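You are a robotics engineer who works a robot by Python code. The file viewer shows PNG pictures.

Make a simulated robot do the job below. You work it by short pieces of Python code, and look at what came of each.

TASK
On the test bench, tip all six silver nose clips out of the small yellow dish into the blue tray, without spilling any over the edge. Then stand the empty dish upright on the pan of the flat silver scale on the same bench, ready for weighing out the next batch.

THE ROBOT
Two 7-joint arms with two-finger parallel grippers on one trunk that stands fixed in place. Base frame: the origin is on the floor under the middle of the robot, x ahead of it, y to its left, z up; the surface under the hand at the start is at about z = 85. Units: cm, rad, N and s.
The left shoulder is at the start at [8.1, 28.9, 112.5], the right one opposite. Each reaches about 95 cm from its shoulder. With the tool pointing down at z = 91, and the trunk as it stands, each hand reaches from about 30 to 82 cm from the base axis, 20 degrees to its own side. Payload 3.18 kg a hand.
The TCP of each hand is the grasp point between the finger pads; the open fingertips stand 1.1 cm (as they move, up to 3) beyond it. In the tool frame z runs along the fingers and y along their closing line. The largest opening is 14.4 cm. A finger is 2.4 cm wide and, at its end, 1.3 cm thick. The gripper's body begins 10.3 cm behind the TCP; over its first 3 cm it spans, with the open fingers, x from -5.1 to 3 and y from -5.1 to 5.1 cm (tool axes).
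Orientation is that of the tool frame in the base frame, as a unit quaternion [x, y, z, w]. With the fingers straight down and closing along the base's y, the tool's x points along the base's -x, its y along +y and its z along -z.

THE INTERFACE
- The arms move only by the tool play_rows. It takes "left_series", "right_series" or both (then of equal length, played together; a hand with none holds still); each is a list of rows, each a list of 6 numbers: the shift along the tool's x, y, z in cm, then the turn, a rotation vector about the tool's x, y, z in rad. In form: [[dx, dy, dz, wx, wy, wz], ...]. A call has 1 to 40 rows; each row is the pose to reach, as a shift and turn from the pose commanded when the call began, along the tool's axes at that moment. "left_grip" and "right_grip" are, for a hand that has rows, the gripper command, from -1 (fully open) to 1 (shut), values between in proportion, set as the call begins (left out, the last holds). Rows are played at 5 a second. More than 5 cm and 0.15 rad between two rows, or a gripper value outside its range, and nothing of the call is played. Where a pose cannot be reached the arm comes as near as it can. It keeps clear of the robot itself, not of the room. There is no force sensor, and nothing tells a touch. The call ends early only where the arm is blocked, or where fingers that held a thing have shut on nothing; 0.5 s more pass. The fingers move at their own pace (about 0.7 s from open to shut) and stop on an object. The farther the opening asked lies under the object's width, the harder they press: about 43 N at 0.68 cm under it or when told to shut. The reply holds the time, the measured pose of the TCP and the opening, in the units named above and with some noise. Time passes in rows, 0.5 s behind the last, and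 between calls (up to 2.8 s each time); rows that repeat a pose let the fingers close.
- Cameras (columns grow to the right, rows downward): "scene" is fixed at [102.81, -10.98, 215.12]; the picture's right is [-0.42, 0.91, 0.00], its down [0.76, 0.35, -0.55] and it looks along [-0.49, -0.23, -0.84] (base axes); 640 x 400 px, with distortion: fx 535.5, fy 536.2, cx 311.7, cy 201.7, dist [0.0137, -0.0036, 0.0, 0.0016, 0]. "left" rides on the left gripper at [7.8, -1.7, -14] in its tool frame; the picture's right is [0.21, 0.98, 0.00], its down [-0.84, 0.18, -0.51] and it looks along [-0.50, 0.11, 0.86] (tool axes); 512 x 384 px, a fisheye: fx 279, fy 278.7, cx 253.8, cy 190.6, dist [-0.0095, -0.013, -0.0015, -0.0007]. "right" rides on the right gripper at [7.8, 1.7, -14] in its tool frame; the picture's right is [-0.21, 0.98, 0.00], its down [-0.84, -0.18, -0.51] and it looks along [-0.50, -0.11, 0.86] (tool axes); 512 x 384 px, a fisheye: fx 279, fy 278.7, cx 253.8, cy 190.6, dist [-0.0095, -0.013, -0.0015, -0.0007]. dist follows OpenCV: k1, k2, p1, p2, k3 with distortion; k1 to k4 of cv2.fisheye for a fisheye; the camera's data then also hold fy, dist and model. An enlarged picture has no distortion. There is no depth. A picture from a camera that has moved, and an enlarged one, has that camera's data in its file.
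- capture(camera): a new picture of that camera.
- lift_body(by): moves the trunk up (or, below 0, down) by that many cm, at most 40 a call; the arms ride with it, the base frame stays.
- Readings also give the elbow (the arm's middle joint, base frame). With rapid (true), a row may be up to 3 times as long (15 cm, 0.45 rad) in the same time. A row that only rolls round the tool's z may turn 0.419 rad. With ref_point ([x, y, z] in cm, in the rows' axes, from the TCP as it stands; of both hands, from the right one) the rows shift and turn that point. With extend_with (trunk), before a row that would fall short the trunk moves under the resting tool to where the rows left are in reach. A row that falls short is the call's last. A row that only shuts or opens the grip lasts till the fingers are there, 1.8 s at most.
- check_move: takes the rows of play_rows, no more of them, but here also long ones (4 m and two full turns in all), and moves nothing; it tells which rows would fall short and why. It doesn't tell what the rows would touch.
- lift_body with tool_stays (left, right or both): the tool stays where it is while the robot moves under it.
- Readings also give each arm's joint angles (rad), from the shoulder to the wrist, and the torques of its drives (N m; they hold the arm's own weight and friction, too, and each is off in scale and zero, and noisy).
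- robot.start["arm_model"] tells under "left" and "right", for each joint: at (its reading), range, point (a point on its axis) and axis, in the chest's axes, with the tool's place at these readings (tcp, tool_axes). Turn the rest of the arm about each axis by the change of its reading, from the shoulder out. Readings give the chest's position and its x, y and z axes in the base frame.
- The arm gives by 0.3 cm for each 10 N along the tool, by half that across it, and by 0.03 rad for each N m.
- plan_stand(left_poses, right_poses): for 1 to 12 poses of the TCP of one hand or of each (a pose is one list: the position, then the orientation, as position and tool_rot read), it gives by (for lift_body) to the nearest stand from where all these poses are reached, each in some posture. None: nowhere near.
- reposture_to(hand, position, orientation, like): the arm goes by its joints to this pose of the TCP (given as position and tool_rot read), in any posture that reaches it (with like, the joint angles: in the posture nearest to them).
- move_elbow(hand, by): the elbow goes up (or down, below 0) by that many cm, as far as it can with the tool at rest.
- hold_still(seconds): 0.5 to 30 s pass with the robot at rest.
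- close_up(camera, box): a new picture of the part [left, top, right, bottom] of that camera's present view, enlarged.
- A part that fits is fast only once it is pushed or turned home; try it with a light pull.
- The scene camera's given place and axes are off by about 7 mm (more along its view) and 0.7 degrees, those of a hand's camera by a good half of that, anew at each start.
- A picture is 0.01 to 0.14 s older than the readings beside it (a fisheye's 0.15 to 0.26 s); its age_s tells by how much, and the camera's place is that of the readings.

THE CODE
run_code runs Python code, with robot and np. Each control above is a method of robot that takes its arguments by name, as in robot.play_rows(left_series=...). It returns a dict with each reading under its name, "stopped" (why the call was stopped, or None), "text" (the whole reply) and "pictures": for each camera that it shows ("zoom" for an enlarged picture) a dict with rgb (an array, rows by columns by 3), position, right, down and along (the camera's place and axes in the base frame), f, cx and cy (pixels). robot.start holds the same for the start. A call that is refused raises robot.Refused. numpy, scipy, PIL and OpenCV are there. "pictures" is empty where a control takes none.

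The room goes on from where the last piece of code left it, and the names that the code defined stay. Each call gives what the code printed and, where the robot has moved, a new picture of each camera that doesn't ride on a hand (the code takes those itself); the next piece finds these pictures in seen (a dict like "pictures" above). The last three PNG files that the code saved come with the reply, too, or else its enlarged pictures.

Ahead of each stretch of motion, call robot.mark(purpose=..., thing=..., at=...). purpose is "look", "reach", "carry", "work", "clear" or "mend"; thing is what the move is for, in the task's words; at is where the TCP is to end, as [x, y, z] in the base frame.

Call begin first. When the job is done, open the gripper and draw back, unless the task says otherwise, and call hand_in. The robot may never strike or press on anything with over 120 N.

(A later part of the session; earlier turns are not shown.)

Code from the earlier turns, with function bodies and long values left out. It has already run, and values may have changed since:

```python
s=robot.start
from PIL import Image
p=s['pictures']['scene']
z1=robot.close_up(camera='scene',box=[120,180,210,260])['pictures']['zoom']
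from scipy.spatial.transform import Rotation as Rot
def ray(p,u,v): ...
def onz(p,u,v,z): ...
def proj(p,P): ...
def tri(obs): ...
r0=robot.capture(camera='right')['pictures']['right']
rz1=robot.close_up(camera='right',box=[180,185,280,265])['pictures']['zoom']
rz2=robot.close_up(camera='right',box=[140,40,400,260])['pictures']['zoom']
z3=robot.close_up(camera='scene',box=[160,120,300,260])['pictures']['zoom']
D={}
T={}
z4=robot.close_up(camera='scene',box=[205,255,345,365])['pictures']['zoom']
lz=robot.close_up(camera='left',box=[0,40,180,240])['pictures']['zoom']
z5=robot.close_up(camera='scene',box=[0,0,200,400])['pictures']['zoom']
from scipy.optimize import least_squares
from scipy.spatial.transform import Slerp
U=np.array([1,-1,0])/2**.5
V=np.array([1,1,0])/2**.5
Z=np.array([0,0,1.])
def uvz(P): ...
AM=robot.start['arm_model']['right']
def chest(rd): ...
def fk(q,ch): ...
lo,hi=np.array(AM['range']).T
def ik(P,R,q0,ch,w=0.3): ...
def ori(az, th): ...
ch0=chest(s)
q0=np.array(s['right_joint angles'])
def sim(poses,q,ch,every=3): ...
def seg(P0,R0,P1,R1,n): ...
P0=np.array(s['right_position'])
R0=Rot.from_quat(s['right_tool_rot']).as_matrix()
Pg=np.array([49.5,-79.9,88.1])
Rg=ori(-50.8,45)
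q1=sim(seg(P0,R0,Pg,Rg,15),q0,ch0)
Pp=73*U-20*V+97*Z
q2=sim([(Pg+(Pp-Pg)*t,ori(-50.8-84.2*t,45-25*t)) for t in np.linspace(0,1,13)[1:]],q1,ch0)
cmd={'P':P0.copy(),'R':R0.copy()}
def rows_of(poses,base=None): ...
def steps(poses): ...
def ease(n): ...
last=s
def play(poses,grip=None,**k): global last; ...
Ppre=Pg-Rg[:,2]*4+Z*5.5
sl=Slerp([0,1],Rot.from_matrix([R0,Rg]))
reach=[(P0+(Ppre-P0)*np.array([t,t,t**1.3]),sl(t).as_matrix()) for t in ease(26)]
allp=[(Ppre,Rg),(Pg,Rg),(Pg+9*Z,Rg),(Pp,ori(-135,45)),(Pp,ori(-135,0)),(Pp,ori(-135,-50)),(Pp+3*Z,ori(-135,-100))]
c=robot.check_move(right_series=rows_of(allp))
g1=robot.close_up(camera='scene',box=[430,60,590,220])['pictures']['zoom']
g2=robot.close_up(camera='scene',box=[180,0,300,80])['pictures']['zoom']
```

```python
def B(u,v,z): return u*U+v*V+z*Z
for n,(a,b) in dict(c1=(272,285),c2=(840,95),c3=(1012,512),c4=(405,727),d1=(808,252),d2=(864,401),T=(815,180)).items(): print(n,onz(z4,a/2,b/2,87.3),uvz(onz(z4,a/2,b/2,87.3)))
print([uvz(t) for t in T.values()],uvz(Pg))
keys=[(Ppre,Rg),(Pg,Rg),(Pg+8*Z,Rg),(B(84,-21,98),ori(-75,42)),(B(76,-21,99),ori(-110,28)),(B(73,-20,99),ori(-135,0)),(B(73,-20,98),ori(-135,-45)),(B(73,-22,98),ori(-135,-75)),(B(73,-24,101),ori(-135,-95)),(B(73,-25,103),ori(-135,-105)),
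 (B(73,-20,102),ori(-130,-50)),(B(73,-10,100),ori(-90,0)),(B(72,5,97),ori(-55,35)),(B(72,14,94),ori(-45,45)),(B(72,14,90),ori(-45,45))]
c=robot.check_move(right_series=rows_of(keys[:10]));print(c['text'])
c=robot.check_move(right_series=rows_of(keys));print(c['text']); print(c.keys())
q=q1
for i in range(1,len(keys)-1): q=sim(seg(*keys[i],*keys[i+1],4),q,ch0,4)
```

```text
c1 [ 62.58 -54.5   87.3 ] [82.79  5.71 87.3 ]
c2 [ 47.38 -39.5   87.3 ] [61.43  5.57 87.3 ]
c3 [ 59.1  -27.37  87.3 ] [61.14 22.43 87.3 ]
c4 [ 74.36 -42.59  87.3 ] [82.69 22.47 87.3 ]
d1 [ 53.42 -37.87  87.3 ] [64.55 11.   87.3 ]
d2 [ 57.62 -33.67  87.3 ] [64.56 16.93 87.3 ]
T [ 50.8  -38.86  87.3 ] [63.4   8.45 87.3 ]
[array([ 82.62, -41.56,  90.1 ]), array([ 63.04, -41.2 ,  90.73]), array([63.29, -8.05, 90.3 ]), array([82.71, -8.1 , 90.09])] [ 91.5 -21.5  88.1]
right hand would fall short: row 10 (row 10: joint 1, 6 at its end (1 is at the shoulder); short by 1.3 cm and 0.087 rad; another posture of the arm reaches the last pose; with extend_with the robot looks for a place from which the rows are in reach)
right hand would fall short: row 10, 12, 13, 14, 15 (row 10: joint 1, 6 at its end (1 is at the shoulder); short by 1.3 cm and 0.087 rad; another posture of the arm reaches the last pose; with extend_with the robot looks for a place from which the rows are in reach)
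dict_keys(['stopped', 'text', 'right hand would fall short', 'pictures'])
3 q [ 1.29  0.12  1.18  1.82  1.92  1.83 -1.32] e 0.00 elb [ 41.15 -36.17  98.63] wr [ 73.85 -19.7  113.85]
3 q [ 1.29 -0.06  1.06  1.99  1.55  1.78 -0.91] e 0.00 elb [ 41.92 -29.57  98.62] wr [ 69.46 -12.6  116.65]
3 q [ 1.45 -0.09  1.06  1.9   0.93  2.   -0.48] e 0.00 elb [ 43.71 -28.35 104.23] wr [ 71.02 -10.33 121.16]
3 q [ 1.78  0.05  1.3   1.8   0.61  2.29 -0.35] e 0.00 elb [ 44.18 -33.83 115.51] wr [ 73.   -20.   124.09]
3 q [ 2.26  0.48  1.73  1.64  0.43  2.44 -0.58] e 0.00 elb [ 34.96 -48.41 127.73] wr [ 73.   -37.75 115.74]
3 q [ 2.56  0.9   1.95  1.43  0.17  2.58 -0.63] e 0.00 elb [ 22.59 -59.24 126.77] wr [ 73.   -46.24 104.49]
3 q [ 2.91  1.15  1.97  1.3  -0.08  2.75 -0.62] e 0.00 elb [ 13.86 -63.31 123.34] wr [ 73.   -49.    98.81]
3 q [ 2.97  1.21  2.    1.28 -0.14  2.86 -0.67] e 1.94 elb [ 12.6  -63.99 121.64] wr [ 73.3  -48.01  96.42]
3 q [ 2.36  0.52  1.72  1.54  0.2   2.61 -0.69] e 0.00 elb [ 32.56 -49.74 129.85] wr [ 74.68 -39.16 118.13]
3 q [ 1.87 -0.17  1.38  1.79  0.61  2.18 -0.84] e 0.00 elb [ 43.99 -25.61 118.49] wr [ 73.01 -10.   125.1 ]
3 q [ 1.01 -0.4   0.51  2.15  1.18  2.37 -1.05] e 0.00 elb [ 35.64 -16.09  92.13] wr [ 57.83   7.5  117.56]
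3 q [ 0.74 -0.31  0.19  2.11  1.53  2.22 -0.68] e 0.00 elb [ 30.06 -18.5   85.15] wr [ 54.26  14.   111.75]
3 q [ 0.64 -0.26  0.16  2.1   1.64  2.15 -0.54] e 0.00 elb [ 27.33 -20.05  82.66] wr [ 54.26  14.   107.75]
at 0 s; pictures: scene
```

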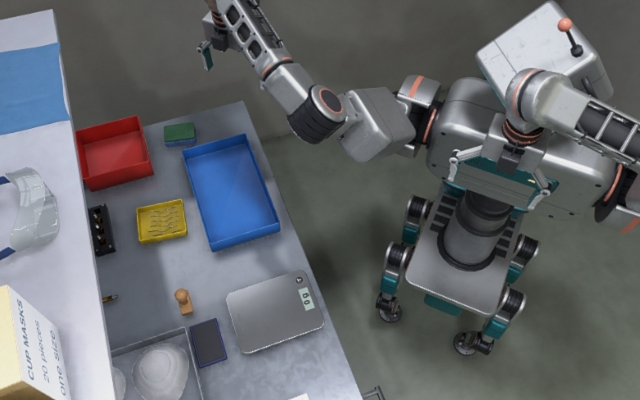

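```python
Sc=B(74,14,0)
def place(az,z,th=45):
    a=np.radians(az);return (Sc-2*np.array([np.cos(a),np.sin(a),0])+z*Z,ori(az,th))
for az in(-45,-30,-15,0,20,45):
    k=keys[:9]+[(B(73,-22,102),ori(-130,-50)),(B(73,-16,101),ori(-90,-5)),(B(73,-6,99),ori((az-60)/2,20)),place(az,95),place(az,90)]
    try: print(az,robot.check_move(right_series=rows_of(k))['text'])
    except Exception as e: print(az,e)
    P,R=place(az,90)
    print('   ',robot.plan_stand(right_poses=[list(map(float,np.r_[P,Rot.from_matrix(R).as_quat()]))])['text'])
    q=q1
    for i in range(1,len(k)-1):
        for P,R in seg(*k[i],*k[i+1],4): q,e=ik(P,R,q,ch0)
    print('   ',q,e,fk(q,ch0)[2][3])
```

```text
-45 right hand would fall short: row 12, 13, 14 (row 12: the arm would meet the robot's body; short by 10.4 cm and 0.838 rad; another posture of the arm reaches the last pose; with extend_with the robot looks for a place from which the rows are in reach)
    by: 0.0
    [ 0.64 -0.28  0.18  2.1   1.64  2.13 -0.54] 0.0006243256756853626 [ 27.35 -19.46  82.86]
-30 right hand would fall short: row 12, 13, 14 (row 12: the arm would meet the robot's body; short by 10.4 cm and 0.96 rad; another posture of the arm reaches the last pose; with extend_with the robot looks for a place from which the rows are in reach)
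    by: 0.0
    [ 2.43 -0.4   2.57  2.17  2.36  0.66 -2.04] 3.849242858900364 [ 35.69 -16.25 132.78]
-15 right hand would fall short: row 12, 13, 14 (row 12: the arm would meet the robot's body; short by 10.4 cm and 1.047 rad; another posture of the arm reaches the last pose; with extend_with the robot looks for a place from which the rows are in reach)
    by: 0.0
    [ 2.43 -0.4   2.57  2.23  2.32  0.86 -2.31] 0.22706871152264924 [ 35.67 -16.25 132.8 ]
0 right hand would fall short: row 12, 13, 14 (row 12: the arm would meet the robot's body; short by 10.4 cm and 1.169 rad; another posture of the arm reaches the last pose; with extend_with the robot looks for a place from which the rows are in reach)
    by: 0.0
    [ 2.32 -0.38  2.38  2.21  1.99  1.22 -2.46] 0.00038644955297669934 [ 38.01 -17.5  130.06]
20 right hand would fall short: row 12, 13, 14 (row 12: the arm would meet the robot's body; short by 10.4 cm and 1.326 rad; another posture of the arm reaches the last pose; with extend_with the robot looks for a place from which the rows are in reach)
    by: 0.0
    [ 2.11 -0.32  2.12  2.07  1.61  1.73 -2.73] 0.00020141944288021345 [ 41.46 -19.84 124.29]
45 right hand would fall short: row 12, 13, 14 (row 12: the arm would meet the robot's body; short by 10.4 cm and 1.536 rad; another posture of the arm reaches the last pose; with extend_with the robot looks for a place from which the rows are in reach)
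    by: 0.0
    [ 2.27  0.02  2.32  1.78  1.18  1.64 -2.96] 0.00015894006653441754 [ 40.3  -31.81 129.47]
at 0 s; pictures: scene
```

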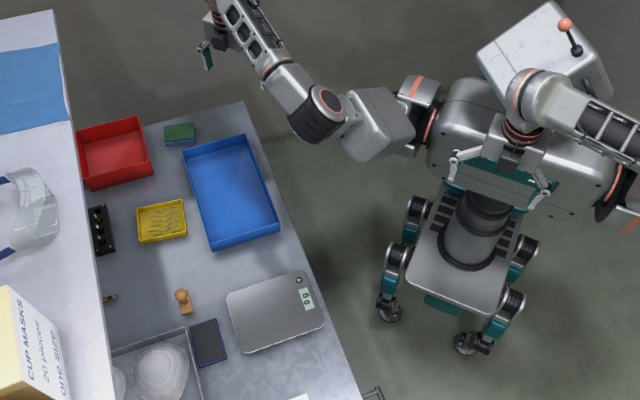

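```python
def Rz(d): return Rot.from_euler('z',d,degrees=True).as_matrix()
def back_path(Pa,tha,az,zend,sign,n):
    # from the pour (tool leaning tha toward +v, rolled 180) to the placing pose
    Pe,Re=place(az,zend);out=[]
    for t in np.linspace(0,1,n+1)[1:]:
        out.append((Pa+(Pe-Pa)*t+Z*5*np.sin(np.pi*t),ori(45+(az-45)*t,tha+(45-tha)*t)@Rz(sign*180*(1-t))))
    return out
for az in(45,35,20):
  for sign in(1,-1):
    k=[keys[0]]+keys[2:8]+back_path(keys[7][0],75,az,95,sign,8)+[place(az,90)]
    try: print(az,sign,robot.check_move(right_series=rows_of(k))['text'])
    except Exception as e: print(az,e)
    q=q1
    for i in range(1,len(k)-1):
        for P,R in seg(*k[i],*k[i+1],3): q,e=ik(P,R,q,ch0)
    print('   ',q,e,fk(q,ch0)[2][3])
```

```text
45 1 right hand would fall short: row 14 (row 14: the arm would meet the robot's body; short by 3.2 cm and 4.084 rad; another posture of the arm reaches the last pose; with extend_with the robot looks for a place from which the rows are in reach)
    [ 2.47  0.26  2.57  1.78  1.08  1.21 -2.79] 0.00048161405327730135 [ 35.42 -39.75 134.16]
45 -1 right hand would fall short: row 14, 15, 16 (row 14: the arm would meet the robot's body; short by 3.3 cm and 0.297 rad; another posture of the arm reaches the last pose; with extend_with the robot looks for a place from which the rows are in reach)
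    [ 1.62 -0.25  1.58  1.78  1.01  2.86  2.82] 0.000505642433849843 [ 43.95 -22.93 108.61]
35 1 right hand would fall short: row 14 (row 14: the arm would meet the robot's body; short by 3.3 cm and 4.206 rad; another posture of the arm reaches the last pose; with extend_with the robot looks for a place from which the rows are in reach)
    [ 2.47  0.16  2.53  1.91  1.31  1.18 -2.8 ] 0.0003855484848476837 [ 35.89 -36.5  134.92]
35 -1 right hand would fall short: row 13, 14, 15, 16 (row 13: the arm would meet the robot's body; short by 1.0 cm and 0.087 rad; another posture of the arm reaches the last pose; with extend_with the robot looks for a place from which the rows are in reach)
    [ 1.52 -0.32  1.49  1.91  1.16  2.86  3.  ] 0.3827515528099645 [ 42.98 -20.41 105.6 ]
20 1 right hand would fall short: row 14 (row 14: the arm would meet the robot's body; short by 3.7 cm and 4.608 rad; another posture of the arm reaches the last pose; with extend_with the robot looks for a place from which the rows are in reach)
    [ 2.34 -0.14  2.37  2.07  1.63  1.38 -2.75] 0.000381336236326801 [ 39.02 -25.83 131.67]
20 -1 right hand would fall short: row 13, 14, 15, 16 (row 13: the arm would meet the robot's body; short by 3.8 cm and 0.384 rad; another posture of the arm reaches the last pose; with extend_with the robot looks for a place from which the rows are in reach)
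    [ 1.55 -0.36  1.56  2.1   1.19  2.86  3.  ] 5.249749323742709 [ 42.75 -18.96 106.48]
at 0 s; pictures: scene
```

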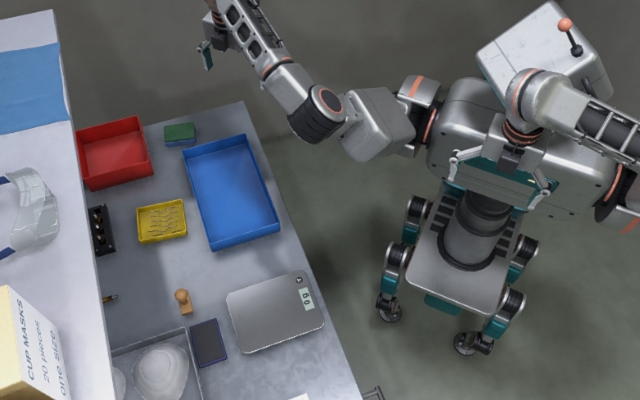

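```python
robot.mark(purpose='reach',thing='small yellow dish',at=[float(x) for x in Pg])
r=play(reach,grip=-0.81)
r1=robot.capture(camera='right');rd1=r1;r1=r1['pictures']['right']
Image.fromarray(r1['rgb']).resize((1024,768),Image.LANCZOS).save('r1.png')
print({k:2*proj(r1,v)[0] for k,v in D.items()})
z6=robot.close_up(camera='scene',box=[100,140,300,300])['pictures']['zoom']
Image.fromarray(z6['rgb']).resize((1280,794),Image.LANCZOS).save('z6.png')
```

```text
stopped: None
time_s: 5.7
right_position: [47.98, -77.7, 96.52]
right_tool_rot: [0.835, -0.398, 0.344, 0.164]
right_width: 12.97
right_joint angles: [1.456, 0.019, 1.309, 1.923, 1.847, 1.728, -1.45]
right_joint torques: [18.91, 3.98, -10.21, 1.82, 0.87, -0.32, 0.05]
right_elbow: [43.32, -32.79, 103.67]
right joints allow a turn about the tool's z of: [5.934, -2.793]
trunk travel left (down, up): [-20.8, 16.2]
chest position: [6.12, -0.06, 112.74]
chest axes: [[0.9887, 0.0, -0.1499], [0.0, 1.0, 0.0], [0.1499, 0.0, 0.9887]]
aim [ 47.71 -77.71  96.43] rot err [ 0.17  0.14 -0.17]
{'a': array([607.43, 195.97]), 'b': array([666.78, 439.88]), 'c': array([431.25, 484.36]), 'd': array([405.23, 238.09])}
at 6 s; pictures: scene, r1.png, z6.png
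```

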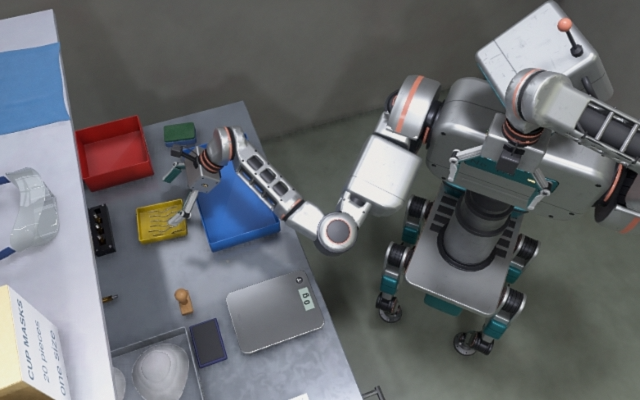

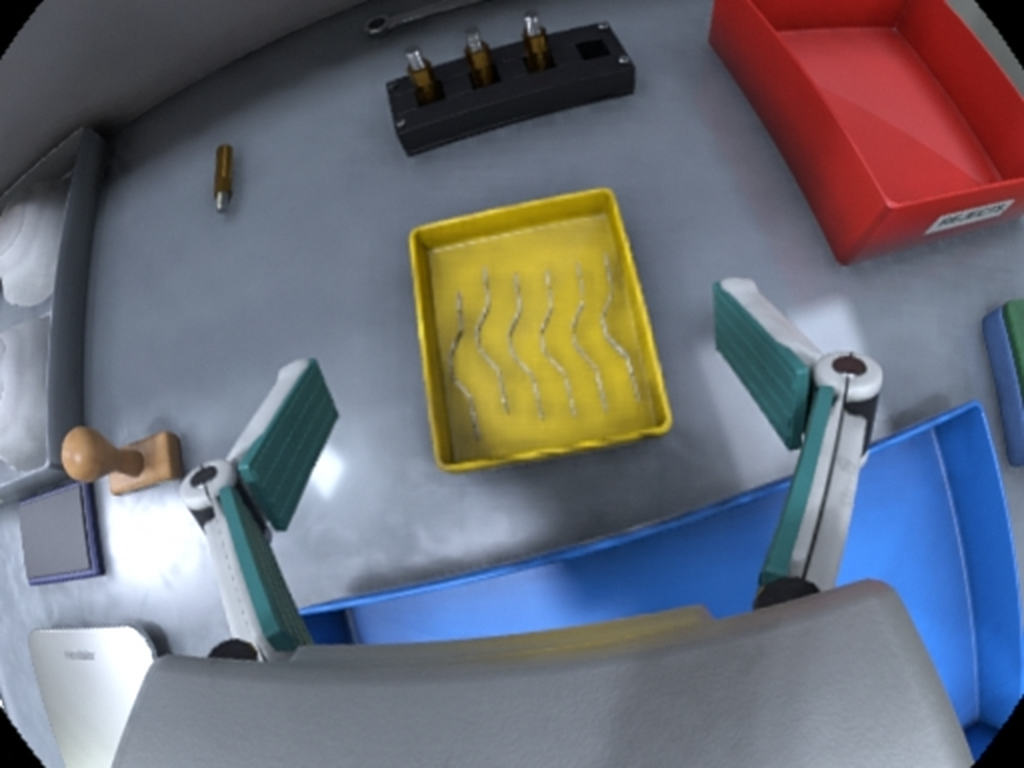

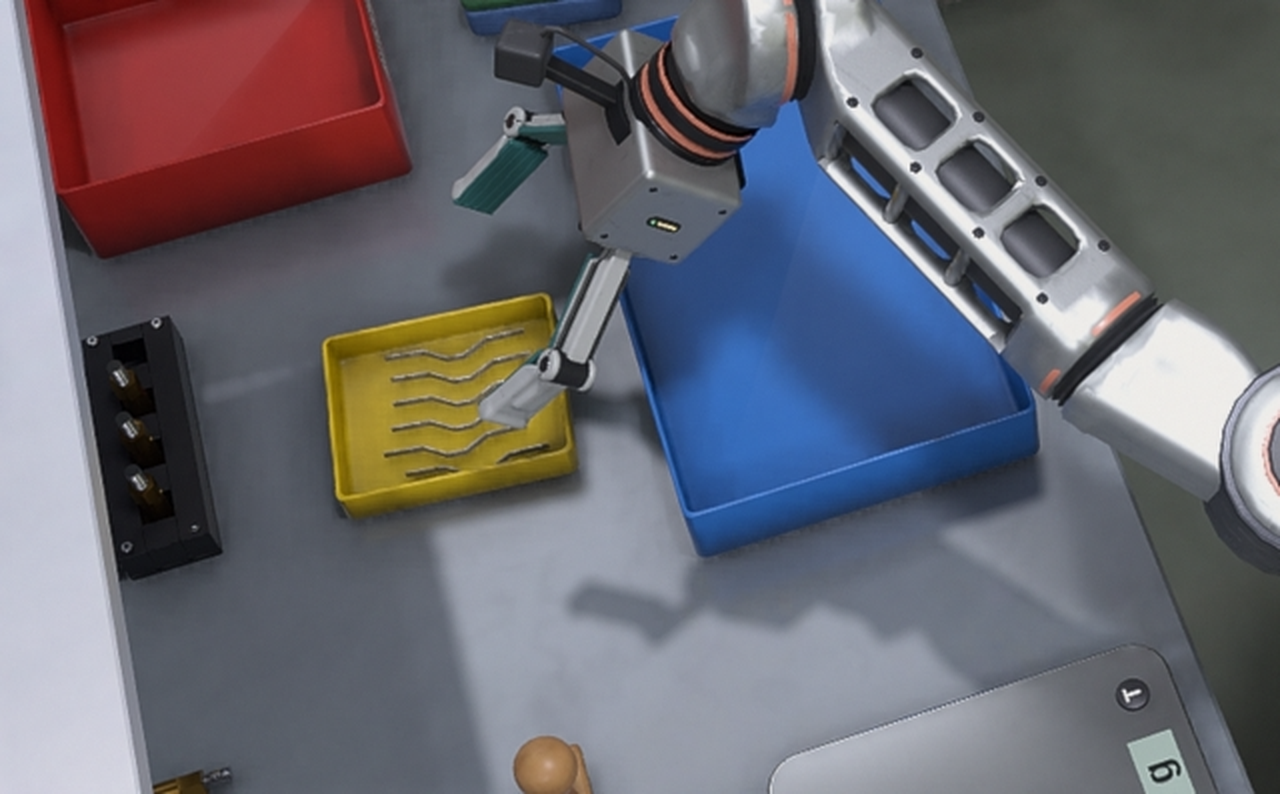

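```python
c_=robot.close_up(camera='right',box=[130,60,390,280]);rz3=c_['pictures']['zoom'];print(c_['text'])
Image.fromarray(rz3['rgb']).resize((1280,1280),Image.LANCZOS).save('rz3.png')
z7=robot.close_up(camera='scene',box=[125,160,225,250])['pictures']['zoom']
Image.fromarray(z7['rgb']).resize((1280,794),Image.LANCZOS).save('z7.png')
print(rz3['rgb'].shape,rz3['position'],r1['position'],rd1['text'])
```

```text
1.66 times; it has an f, cx and cy of its own
(512, 512, 3) [ 44.   -75.48 112.14] [ 44.   -75.48 112.14] taken
at 6 s; pictures: rz3.png, z7.png
```

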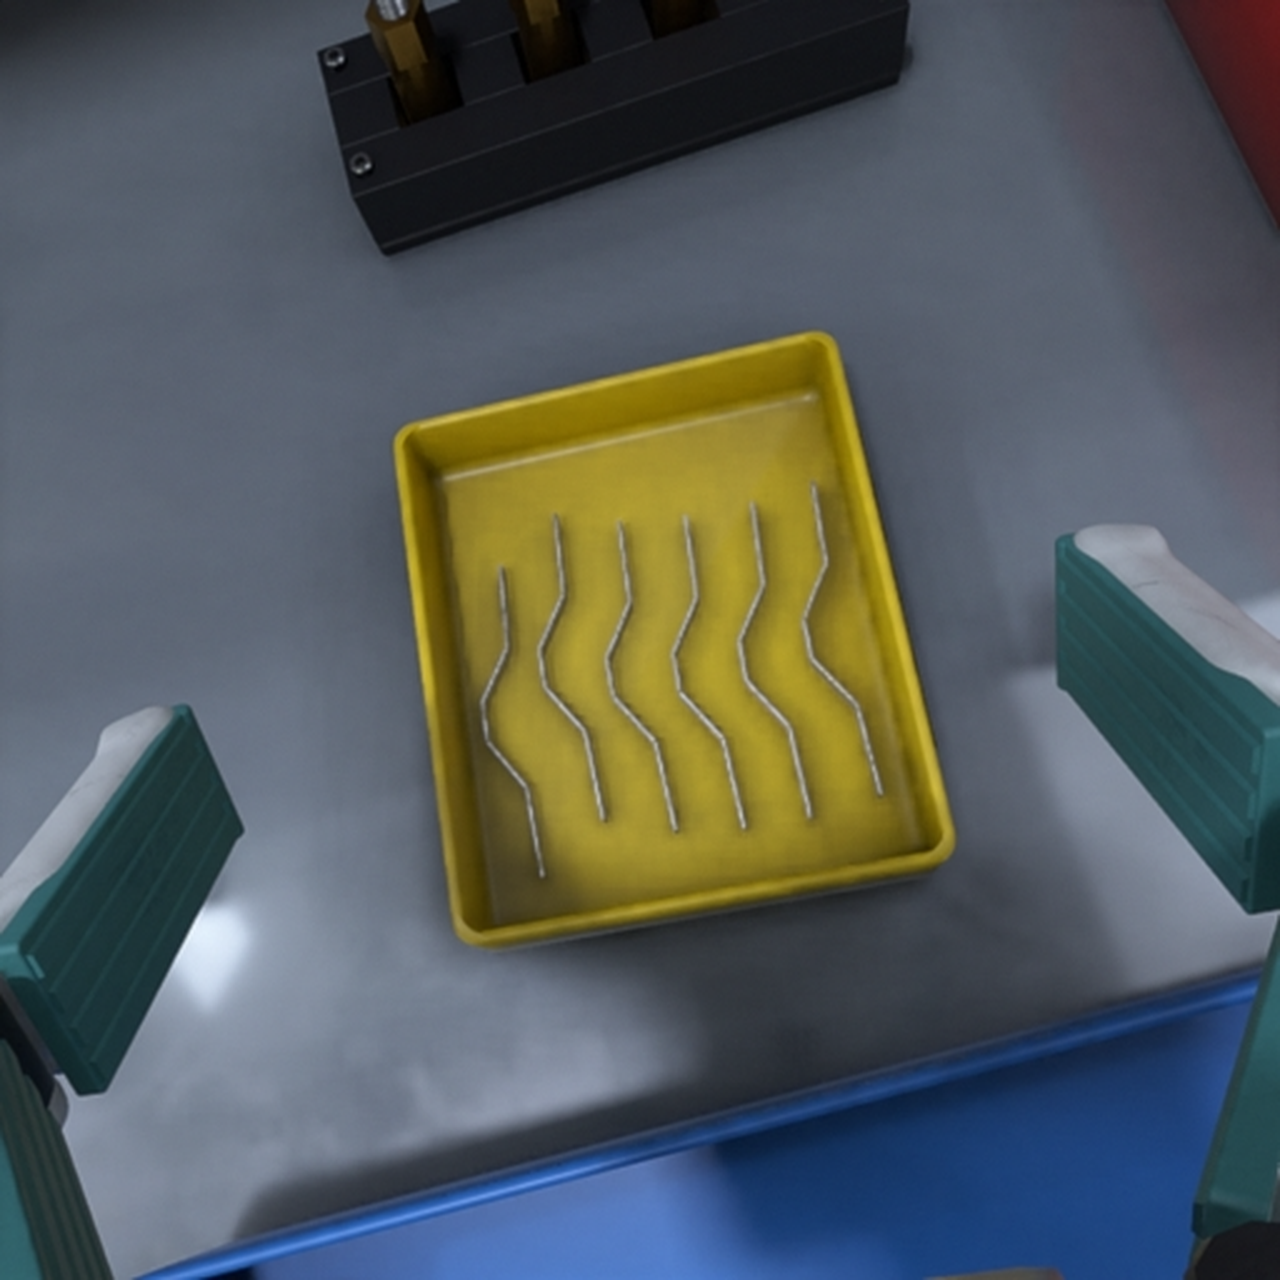

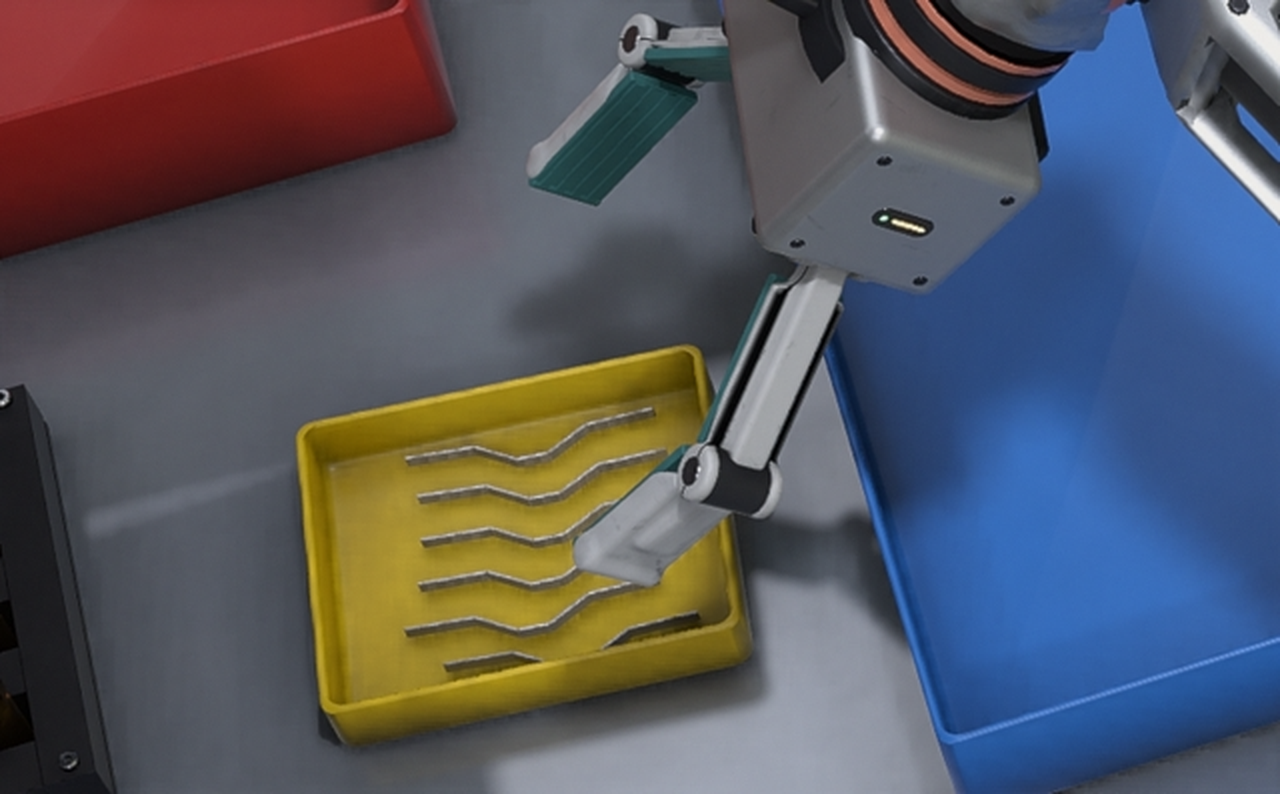

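```python
P1=np.array(last['right_position']);R1=Rot.from_quat(last['right_tool_rot']).as_matrix()
def adj(pic,d):
    A=np.stack([pic['right'],pic['down'],pic['along']],1);A2=A@Rot.from_rotvec(d[3:]).as_matrix()
    q=dict(pic);q['position']=np.array(pic['position'])+A@d[:3];q['right'],q['down'],q['along']=A2.T;return q
def sc(u,v,k,k2=None): return ((u+.5)/k-.5,(v+.5)/(k2 or k)-.5)
OBS=[]
def ob(n,g,pic,uv): OBS.append((n,g,pic,uv))
for n,a,b,c in [('a',(180,142),(82,307),(829,336)),('b',(401,96),(243,127),(948,858)),('c',(429,251),(436,254),(463,941)),('d',(195,302),(268,414),(398,432))]:
    ob(n,0,z1,a);ob(n,1,rz1,b);ob(n,1,rz3,sc(*c,2.5))
ob('d',2,lz,sc(141,585,2))
for n,a,b,c in [('k1',(406,458),(138,255),(813,483)),('k2',(418,497),(170,268),(753,502)),('k3',(421,541),(198,288),(686,514)),('k4',(419,585),(224,306),(620,522)),('k5',(405,630),(243,331),(556,514)),('k6',(444,665),(284,333),(502,566)),('k7',(655,409),(240,141),(881,796)),('k8',(699,614),(388,232),(542,878))]:
    ob(n,0,z7,sc(*a,2));ob(n,1,rz1,b);ob(n,1,rz3,sc(*c,2.5))
ob('scr',0,z7,sc(68,761,2));ob('scr',1,rz1,(177,508));ob('scr',1,rz3,sc(361,162,2.5))
ob('cb',0,z1,(433,271));ob('cb',1,rz1,(432,217))
ob('redb',0,z7,sc(456,128,2));ob('redb',1,r1,sc(843,265,2))
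ob('blkb',0,z1,(77,353));ob('blkb',1,rz3,sc(386,254,2.5));ob('blkb',1,rz1,(195,463))
for n,a,b in [('t1',(367,173),(142,423)),('t2',(730,73),(318,177)),('t3',(922,581),(832,451)),('t4',(524,705),(614,619))]:
    ob(n,0,z3,sc(*a,2));ob(n,1,rz2,sc(*b,2,1.5))
ob('t1',1,r1,sc(979,402,2));ob('t4',2,lz,sc(350,569,2));ob('t3',2,lz,sc(502,402,2))
for n,a,b in [('T',(815,180),(741,604)),('d1',(808,252),(758,640)),('d2',(871,231),(779,624))]:
    ob(n,0,z4,sc(*a,2));ob(n,2,lz,sc(*b,2))
ob('hex',0,z4,sc(391,480,2));ob('hex',1,r1,sc(80,656,2))
names=sorted({o[0] for o in OBS})
X0=np.array([tri([(o[2],*o[3]) for o in OBS if o[0]==n])[0] for n in names])
FO=[(1,rz3,sc(188,705,2.5),1,-1),(1,rz3,sc(244,831,2.5),-1,-1),(1,rz3,sc(1056,538,2.5),1,1),(1,rz3,sc(1058,686,2.5),-1,1),(0,z7,sc(529,184,2),1,1),(0,z7,sc(598,206,2),-1,1)]
def res(x):
    d=x[:18].reshape(3,6);ext,hw=x[18:20];X=x[20:].reshape(-1,3);out=[]
    def e(g,pic,uv,P):
        o,dd=ray(adj(pic,d[g]),*uv);return np.cross(P-o,dd)/(0.05+0.0006*np.linalg.norm(P-o))
    for n,g,pic,uv in OBS: out+=list(e(g,pic,uv,X[names.index(n)]))
    for g,pic,uv,sx,sy in FO: out+=list(e(g,pic,uv,P1+R1@np.array([sx*hw,sy*12.97/2,ext])))
    for g,(a,b) in enumerate([(.6,.6),(.3,.35),(.3,.35)]): out+=list(d[g,:3]/a)+list(d[g,3:]/np.radians(b))
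    return np.array(out)
sol=least_squares(res,np.r_[np.zeros(18),1.7,1.2,X0.ravel()],loss='soft_l1')
DC=sol.x[:18].reshape(3,6);PT=dict(zip(names,sol.x[20:].reshape(-1,3)))
print('rms',np.sqrt(np.mean(sol.fun**2)),'ext,hw',sol.x[18:20]);print(DC[:,:3],np.degrees(DC[:,3:]))
for n in names: print(n,PT[n],uvz(PT[n]))
Cd=np.mean([PT[k] for k in 'abcd'],0);print('centre',Cd)
for i,j in ['ba','cd','bc','ad']:
    d=PT[j]-PT[i];print(i,j,np.linalg.norm(d),np.degrees(np.arctan2(d[1],d[0])))
# finger linkage: tips and knuckles in the tool frame at two openings
def intool(pic,uv,P,R,xt):
    o,d=ray(adj(pic,DC[1]),*uv);o=R.T@(o-P);d=R.T@d;return o+d*(xt-o[0])/d[0]
print('open',[intool(r0,sc(*uv,2),P0,R0,1.2) for uv in[(290,372),(743,287),(176,494),(885,372)]])
print('now',[intool(r1,sc(*uv,2),P1,R1,1.2) for uv in[(315,359),(714,284),(204,475),(849,365)]])
```

```text
rms 0.3247139710389101 ext,hw [1.39 1.19]
[[ 0.09  0.02  0.02]
 [-0.25  0.15 -0.05]
 [-0.39 -0.08  0.09]] [[-0.09 -0.13  0.13]
 [ 0.   -0.03 -0.09]
 [ 0.06 -0.02  0.05]]
T [ 51.07 -39.05  87.12] [63.72  8.49 87.12]
a [ 50.82 -89.97  87.54] [ 99.55 -27.69  87.54]
b [ 42.9  -80.22  87.58] [ 87.05 -26.39  87.58]
blkb [ 63.71 -88.51  85.26] [107.64 -17.54  85.26]
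c [ 50.98 -73.56  87.67] [ 88.07 -15.97  87.67]
cb [ 50.96 -73.65  85.04] [ 88.11 -16.05  85.04]
d [ 59.04 -83.28  87.5 ] [100.63 -17.14  87.5 ]
d1 [ 53.75 -38.01  87.27] [64.88 11.14 87.27]
d2 [ 52.07 -36.31  87.2 ] [62.49 11.14 87.2 ]
hex [ 67.16 -47.51  86.66] [81.08 13.89 86.66]
k1 [ 49.71 -87.24  85.89] [ 96.83 -26.54  85.89]
k2 [ 50.76 -86.09  85.89] [ 96.77 -24.98  85.89]
k3 [ 52.08 -85.08  85.95] [ 96.99 -23.33  85.95]
k4 [ 53.46 -84.2   85.87] [ 97.34 -21.73  85.87]
k5 [ 55.02 -83.65  85.95] [ 98.05 -20.25  85.95]
k6 [ 55.54 -81.81  85.94] [ 97.12 -18.58  85.94]
k7 [ 44.71 -81.08  85.75] [ 88.95 -25.72  85.75]
k8 [ 50.59 -75.64  86.02] [ 89.26 -17.71  86.02]
redb [ 37.7  -93.74  85.38] [ 92.94 -39.63  85.38]
scr [ 63.94 -89.24  87.91] [108.31 -17.89  87.91]
t1 [ 29.19 -88.28  89.83] [ 83.06 -41.79  89.83]
t2 [ 15.48 -74.09  90.28] [ 63.33 -41.44  90.28]
t3 [ 39.21 -50.7   90.09] [63.58 -8.13 90.09]
t4 [ 53.   -64.48  89.95] [83.07 -8.12 89.95]
centre [ 50.93 -81.76  87.57]
b a 12.567367757560069 -50.92883659034021
c d 12.618713907561347 -50.33841441630835
b c 10.469083588691452 39.44026742742543
a d 10.598582789194715 39.168077335118504
open [array([ 1.2 , -6.93, -0.02]), array([ 1.2 ,  6.84, -0.14]), array([ 1.2 , -8.35, -5.55]), array([ 1.2 ,  8.21, -5.58])]
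now [array([ 1.2 , -6.53,  1.42]), array([1.2 , 6.46, 1.27]), array([ 1.2 , -8.1 , -4.32]), array([ 1.2 ,  7.96, -4.46])]
at 6 s; pictures: none, as the robot has not moved
```

```python
def intool_y(pic,uv,P,R,yt):
    o,d=ray(adj(pic,DC[1]),*uv);o=R.T@(o-P);d=R.T@d;return o+d*(yt-o[1])/d[1]
print([intool_y(rz2,sc(*uv,2,1.5),P0,R0,y) for uv,y in[((72,505),-7.17),((119,576),-7.17),((833,396),7.17),((833,481),7.17)]])
print([intool_y(rz3,sc(*uv,2.5),P1,R1,y) for uv,y in[((188,705),-6.48),((244,831),-6.48),((1056,538),6.48),((1058,686),6.48)]])
print('cam in tool',R0.T@(r0['position']-P0),R1.T@(r1['position']-P1),R0.T@r0['along'],R1.T@r1['along'])
print('TCP from cam',r0['position']-R0@np.array([7.8,1.7,-14]),P0,r1['position']-R1@np.array([7.8,1.7,-14]),P1,cmd['P'])
print(fk(np.array(last['right_joint angles']),chest(last))[0])
```

```text
[array([ 0.93, -7.17,  0.53]), array([-1.36, -7.17,  0.59]), array([0.7 , 7.17, 0.96]), array([-1.6 ,  7.17,  0.87])]
[array([ 1.21, -6.48,  1.38]), array([-1.15, -6.48,  1.37]), array([1.17, 6.48, 1.37]), array([-1.22,  6.48,  1.39])]
cam in tool [  7.69   1.57 -14.17] [  8.     1.69 -14.07] [-0.5  -0.1   0.86] [-0.49 -0.1   0.86]
TCP from cam [ 21.7  -69.67 121.87] [ 21.59 -69.54 121.7 ] [ 48.04 -77.77  96.71] [ 47.98 -77.7   96.52] [ 47.71 -77.71  96.43]
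[ 47.81 -77.71  96.48]
at 6 s; pictures: none, as the robot has not moved
```

```python
cmd['P']=cmd['P']+np.array([0.17,-0.03,0.08])
az0=-50.7;h0=np.array([np.cos(np.radians(az0)),np.sin(np.radians(az0)),0])
Rg=ori(az0,45);Pg=np.r_[Cd[:2],88.02]-2.0*h0
a=(cmd['P'].copy(),cmd['R'].copy())
down=[(a[0]+(Pg-a[0])*t,Rg) for t in ease(9)]
robot.mark(purpose='reach',thing='small yellow dish',at=[float(x) for x in Pg])
r=play(down)
if r['stopped'] is None and np.linalg.norm(np.array(r['right_position'])-Pg)<0.45:
    r=play([(Pg,Rg)],grip=-0.39)
def look(name,box=[100,120,300,280]):
    h=robot.capture(camera='right')['pictures']['right']
    Image.fromarray(h['rgb']).resize((1024,768),Image.LANCZOS).save(name+'_h.png')
    z=robot.close_up(camera='scene',box=box)['pictures']['zoom']
    Image.fromarray(z['rgb']).resize((1280,794),Image.LANCZOS).save(name+'_s.png')
    return h,z
h2,s2=look('grasp')
```

```text
stopped: None
time_s: 7.8
right_position: [49.67, -80.1, 87.94]
right_tool_rot: [0.834, -0.398, 0.344, 0.165]
right_width: 12.97
right_joint angles: [1.321, 0.042, 1.417, 1.792, 2.077, 1.538, -1.332]
right_joint torques: [19.58, 5.18, -9.62, 3.06, 0.79, -0.28, 0.0]
right_elbow: [41.95, -33.4, 98.88]
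right joints allow a turn about the tool's z of: [5.934, -2.793]
trunk travel left (down, up): [-20.8, 16.2]
chest position: [6.14, -0.06, 112.71]
chest axes: [[0.9886, 0.0, -0.1505], [0.0, 1.0, 0.0], [0.1505, 0.0, 0.9886]]
aim [ 49.67 -80.21  88.02] rot err [ 0.05  0.15 -0.36]
stopped: None
time_s: 8.6
right_position: [49.68, -80.09, 87.89]
right_tool_rot: [0.834, -0.397, 0.345, 0.166]
right_width: 11.02
right_joint angles: [1.321, 0.04, 1.417, 1.792, 2.079, 1.534, -1.332]
right_joint torques: [19.11, 4.58, -9.86, 3.09, 0.61, -0.11, 0.11]
right_elbow: [41.95, -33.4, 98.88]
right joints allow a turn about the tool's z of: [5.934, -2.793]
trunk travel left (down, up): [-20.8, 16.2]
chest position: [6.14, -0.06, 112.71]
chest axes: [[0.9886, 0.0, -0.1505], [0.0, 1.0, 0.0], [0.1505, 0.0, 0.9886]]
aim [ 49.67 -80.21  88.02] rot err [-0.13  0.11 -0.28]
at 9 s; pictures: scene, grasp_h.png, grasp_s.png
```

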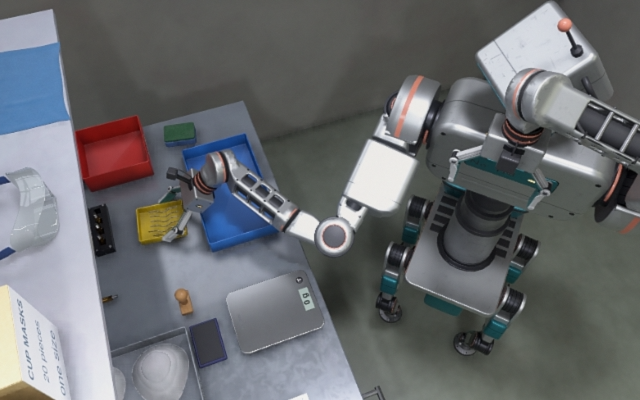

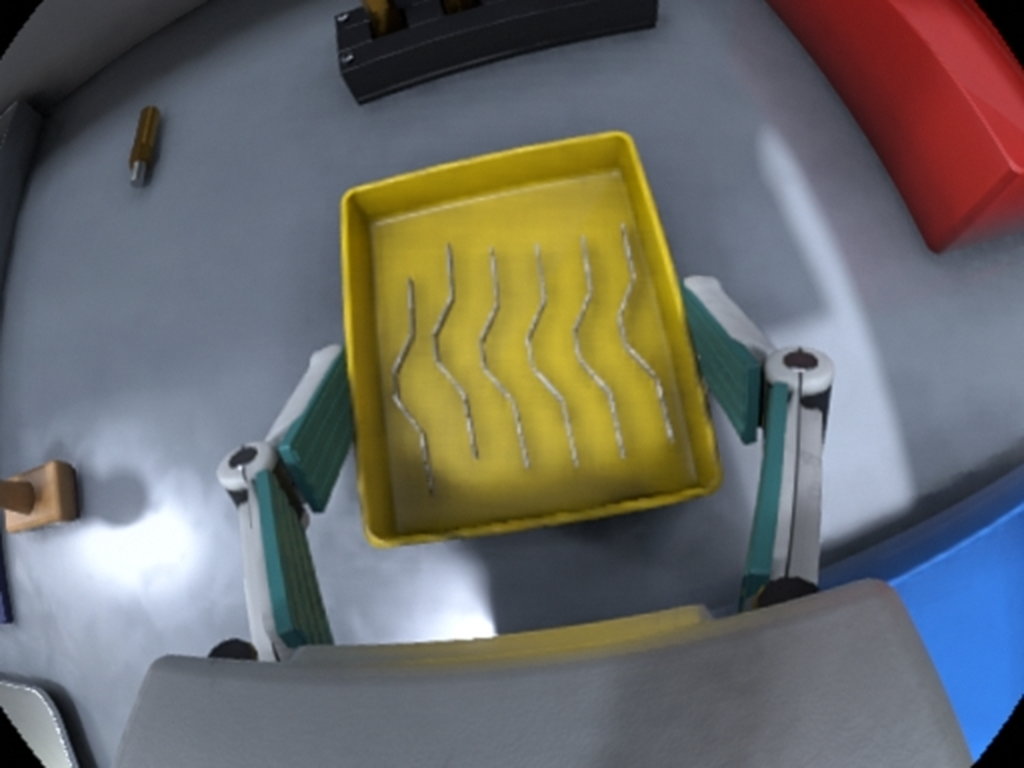

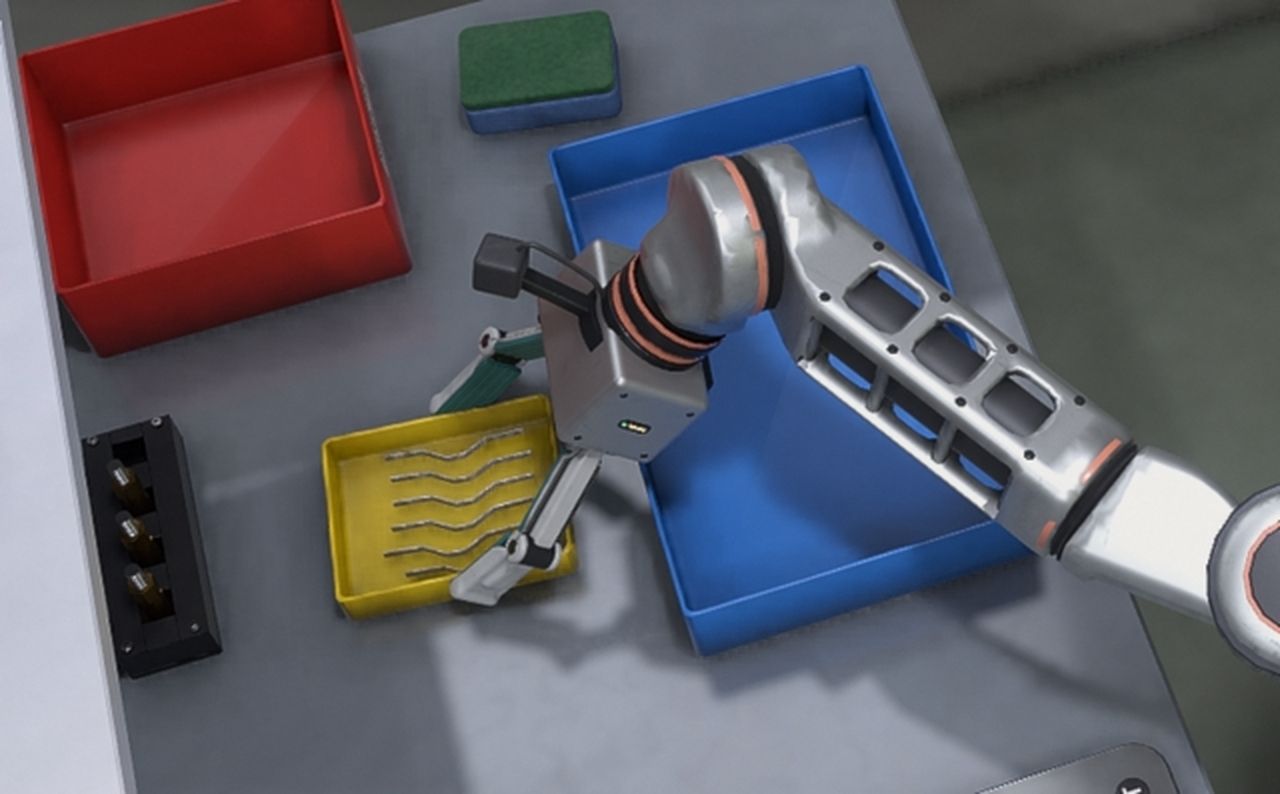

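```python
from scipy.interpolate import PchipInterpolator
def spline(keys,ts,tt):
    f=PchipInterpolator(ts,np.array(keys,float));return [(B(*k[:3]),ori(k[3],45-k[4])) for k in f(tt)]
g=uvz(Pg)
kc=[(*g,az0,0),(g[0]-.3,g[1],94.3,-51.5,0),(85,-21.8,97.5,-72,1),(77,-21.8,98.5,-105,12),(73.5,-21.3,98.5,-130,33),(73.2,-21,98.3,-135,45)]
carry=spline(kc,[0,.2,.42,.66,.88,1],ease(26))
kp=[(73.2,-21,98.3,-135,45),(73.2,-21,97.7,-135,80),(73.2,-21.2,97.4,-135,100),(73.2,-21.4,97.5,-135,115),(73.2,-21.5,98.3,-135,126)]
pour=spline(kp,[0,.3,.58,.83,1],ease(30))
# points riding with the tool
y0=Rg[:,1];Pgm=np.array([49.68,-80.1,87.9])
dishp=np.array([Rg.T@(np.r_[Cd[:2],z]+a*h0+b*y0-Pgm) for z in(85,87.6) for a in np.linspace(-6.5,6.5,9) for b in np.linspace(-5.5,5.5,7)])
bodyp=np.array([[x,y,z] for x in(-5.1,0,3) for y in(-5.1,0,5.1) for z in(-10.3,-13,-17)]+[[x,y,z] for x in(-1.4,1.4) for y,z in((-8.2,-4),(8.2,-4),(-6.8,2.3),(6.8,2.3))])
camp=np.array([[8.4,1.8,-15.]]);wrp=np.array([[0,0,-25.],[0,0,-21]])
def dtray(W):
    q=np.stack([W@U,W@V,W[:,2]],1);best=1e9
    for lo_,hi_ in[((63.2,-41.8,85),(63.8,-8,90.2)),((82.6,-41.8,85),(83.2,-8,90.2)),((63.2,-41.8,85),(83.2,-41.2,90.2)),((63.2,-8.6,85),(83.2,-8,90.2)),((63.2,-41.8,85),(83.2,-8,85.5))]:
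        best=min(best,np.linalg.norm(q-np.clip(q,lo_,hi_),axis=1).min())
    return best
def room(poses):
    return {n:round(min(dtray(P+pts@R.T) for P,R in poses)-r_,1) for n,pts,r_ in[('dish',dishp,0),('body',bodyp,0),('cam',camp,2.2),('wrist',wrp,5.5)]}
print(steps(carry),room(carry),room(pour))
print(robot.check_move(right_series=rows_of(carry+pour[2::3]))['text'])
```

```text
(np.float64(2.2248020115167066), 0.15548212392545352) {'dish': np.float64(2.6), 'body': np.float64(2.0), 'cam': np.float64(12.8), 'wrist': np.float64(8.5)} {'dish': np.float64(3.2), 'body': np.float64(5.4), 'cam': np.float64(2.0), 'wrist': np.float64(5.9)}
every row is in reach
at 9 s; pictures: scene
```

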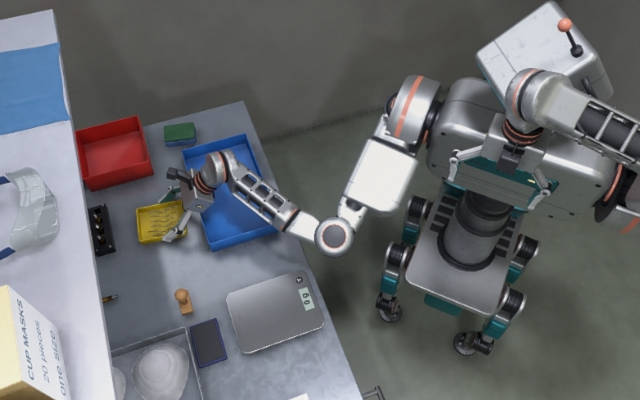

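```python
carry=spline(kc,[0,.2,.42,.66,.88,1],ease(30))
robot.mark(purpose='carry',thing='small yellow dish with the nose clips, to over the blue tray',at=[float(x) for x in carry[-1][0]])
r=play(carry)
h3,s3=look('over',box=[130,100,330,270])
```

```text
stopped: None
time_s: 14.8
right_position: [36.78, -66.56, 98.33]
right_tool_rot: [-0.383, 0.924, 0.002, -0.002]
right_width: 11.02
right_joint angles: [1.881, 0.054, 1.401, 1.792, 0.663, 2.086, -0.227]
right_joint torques: [19.22, -1.27, -10.5, -1.76, 0.02, 0.01, 0.02]
right_elbow: [43.85, -33.68, 118.58]
right joints allow a turn about the tool's z of: [3.84, -4.014]
trunk travel left (down, up): [-20.8, 16.2]
chest position: [6.12, -0.07, 112.74]
chest axes: [[0.9887, 0.0001, -0.1499], [0.0, 1.0, 0.0001], [0.1499, -0.0001, 0.9887]]
aim [ 36.91 -66.61  98.3 ] rot err [0.12 0.3  0.03]
at 15 s; pictures: scene, over_h.png, over_s.png
```

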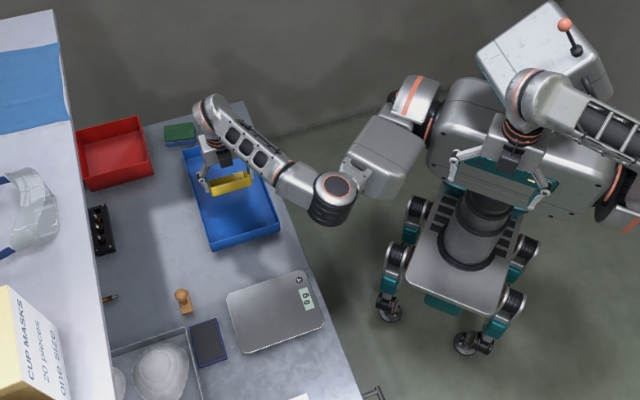

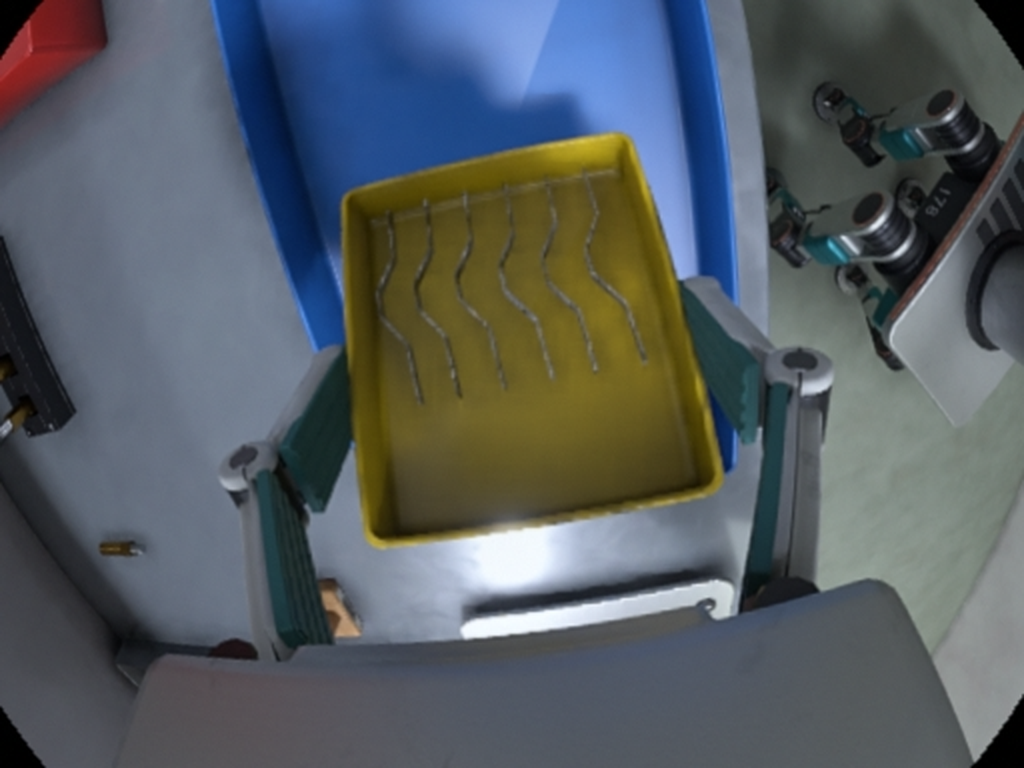

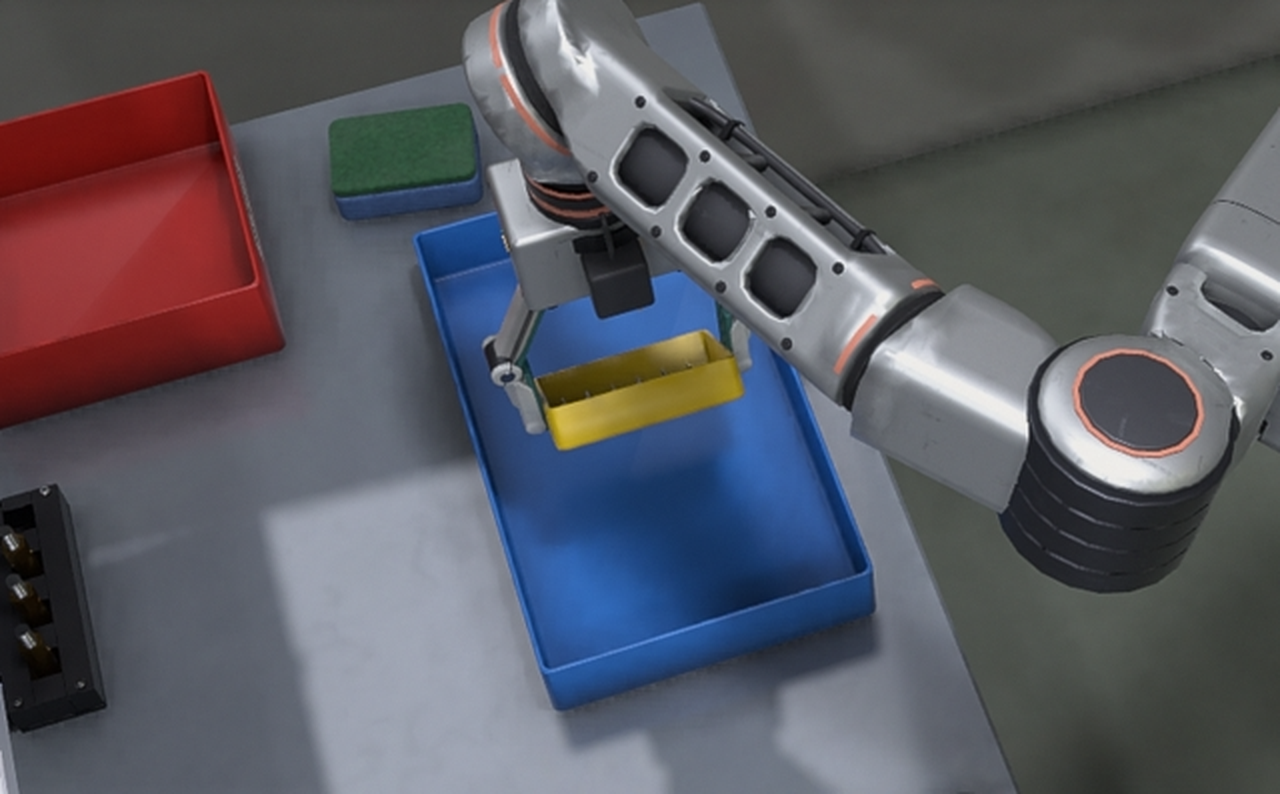

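```python
robot.mark(purpose='work',thing='tip the six nose clips from the yellow dish into the blue tray',at=[float(x) for x in pour[-1][0]])
print(steps(pour))
r=play(pour)
h4,s4=look('pour',box=[130,100,330,270])
```

```text
(np.float64(0.15354958933222362), 0.07768577132442626)
stopped: None
time_s: 21.0
right_position: [36.39, -66.77, 98.32]
right_tool_rot: [-0.292, 0.702, 0.25, 0.599]
right_width: 11.02
right_joint angles: [2.674, 0.986, 1.998, 1.401, 0.162, 2.515, -0.534]
right_joint torques: [7.36, -17.93, -0.65, -5.65, 0.5, 1.14, 0.09]
right_elbow: [19.34, -60.92, 126.09]
right joints allow a turn about the tool's z of: [3.84, -2.618]
trunk travel left (down, up): [-20.8, 16.2]
chest position: [6.13, -0.06, 112.73]
chest axes: [[0.9887, 0.0, -0.15], [0.0, 1.0, 0.0], [0.15, 0.0, 0.9887]]
aim [ 36.56 -66.96  98.3 ] rot err [0.03 0.07 0.23]
at 21 s; pictures: scene, pour_h.png, pour_s.png
```

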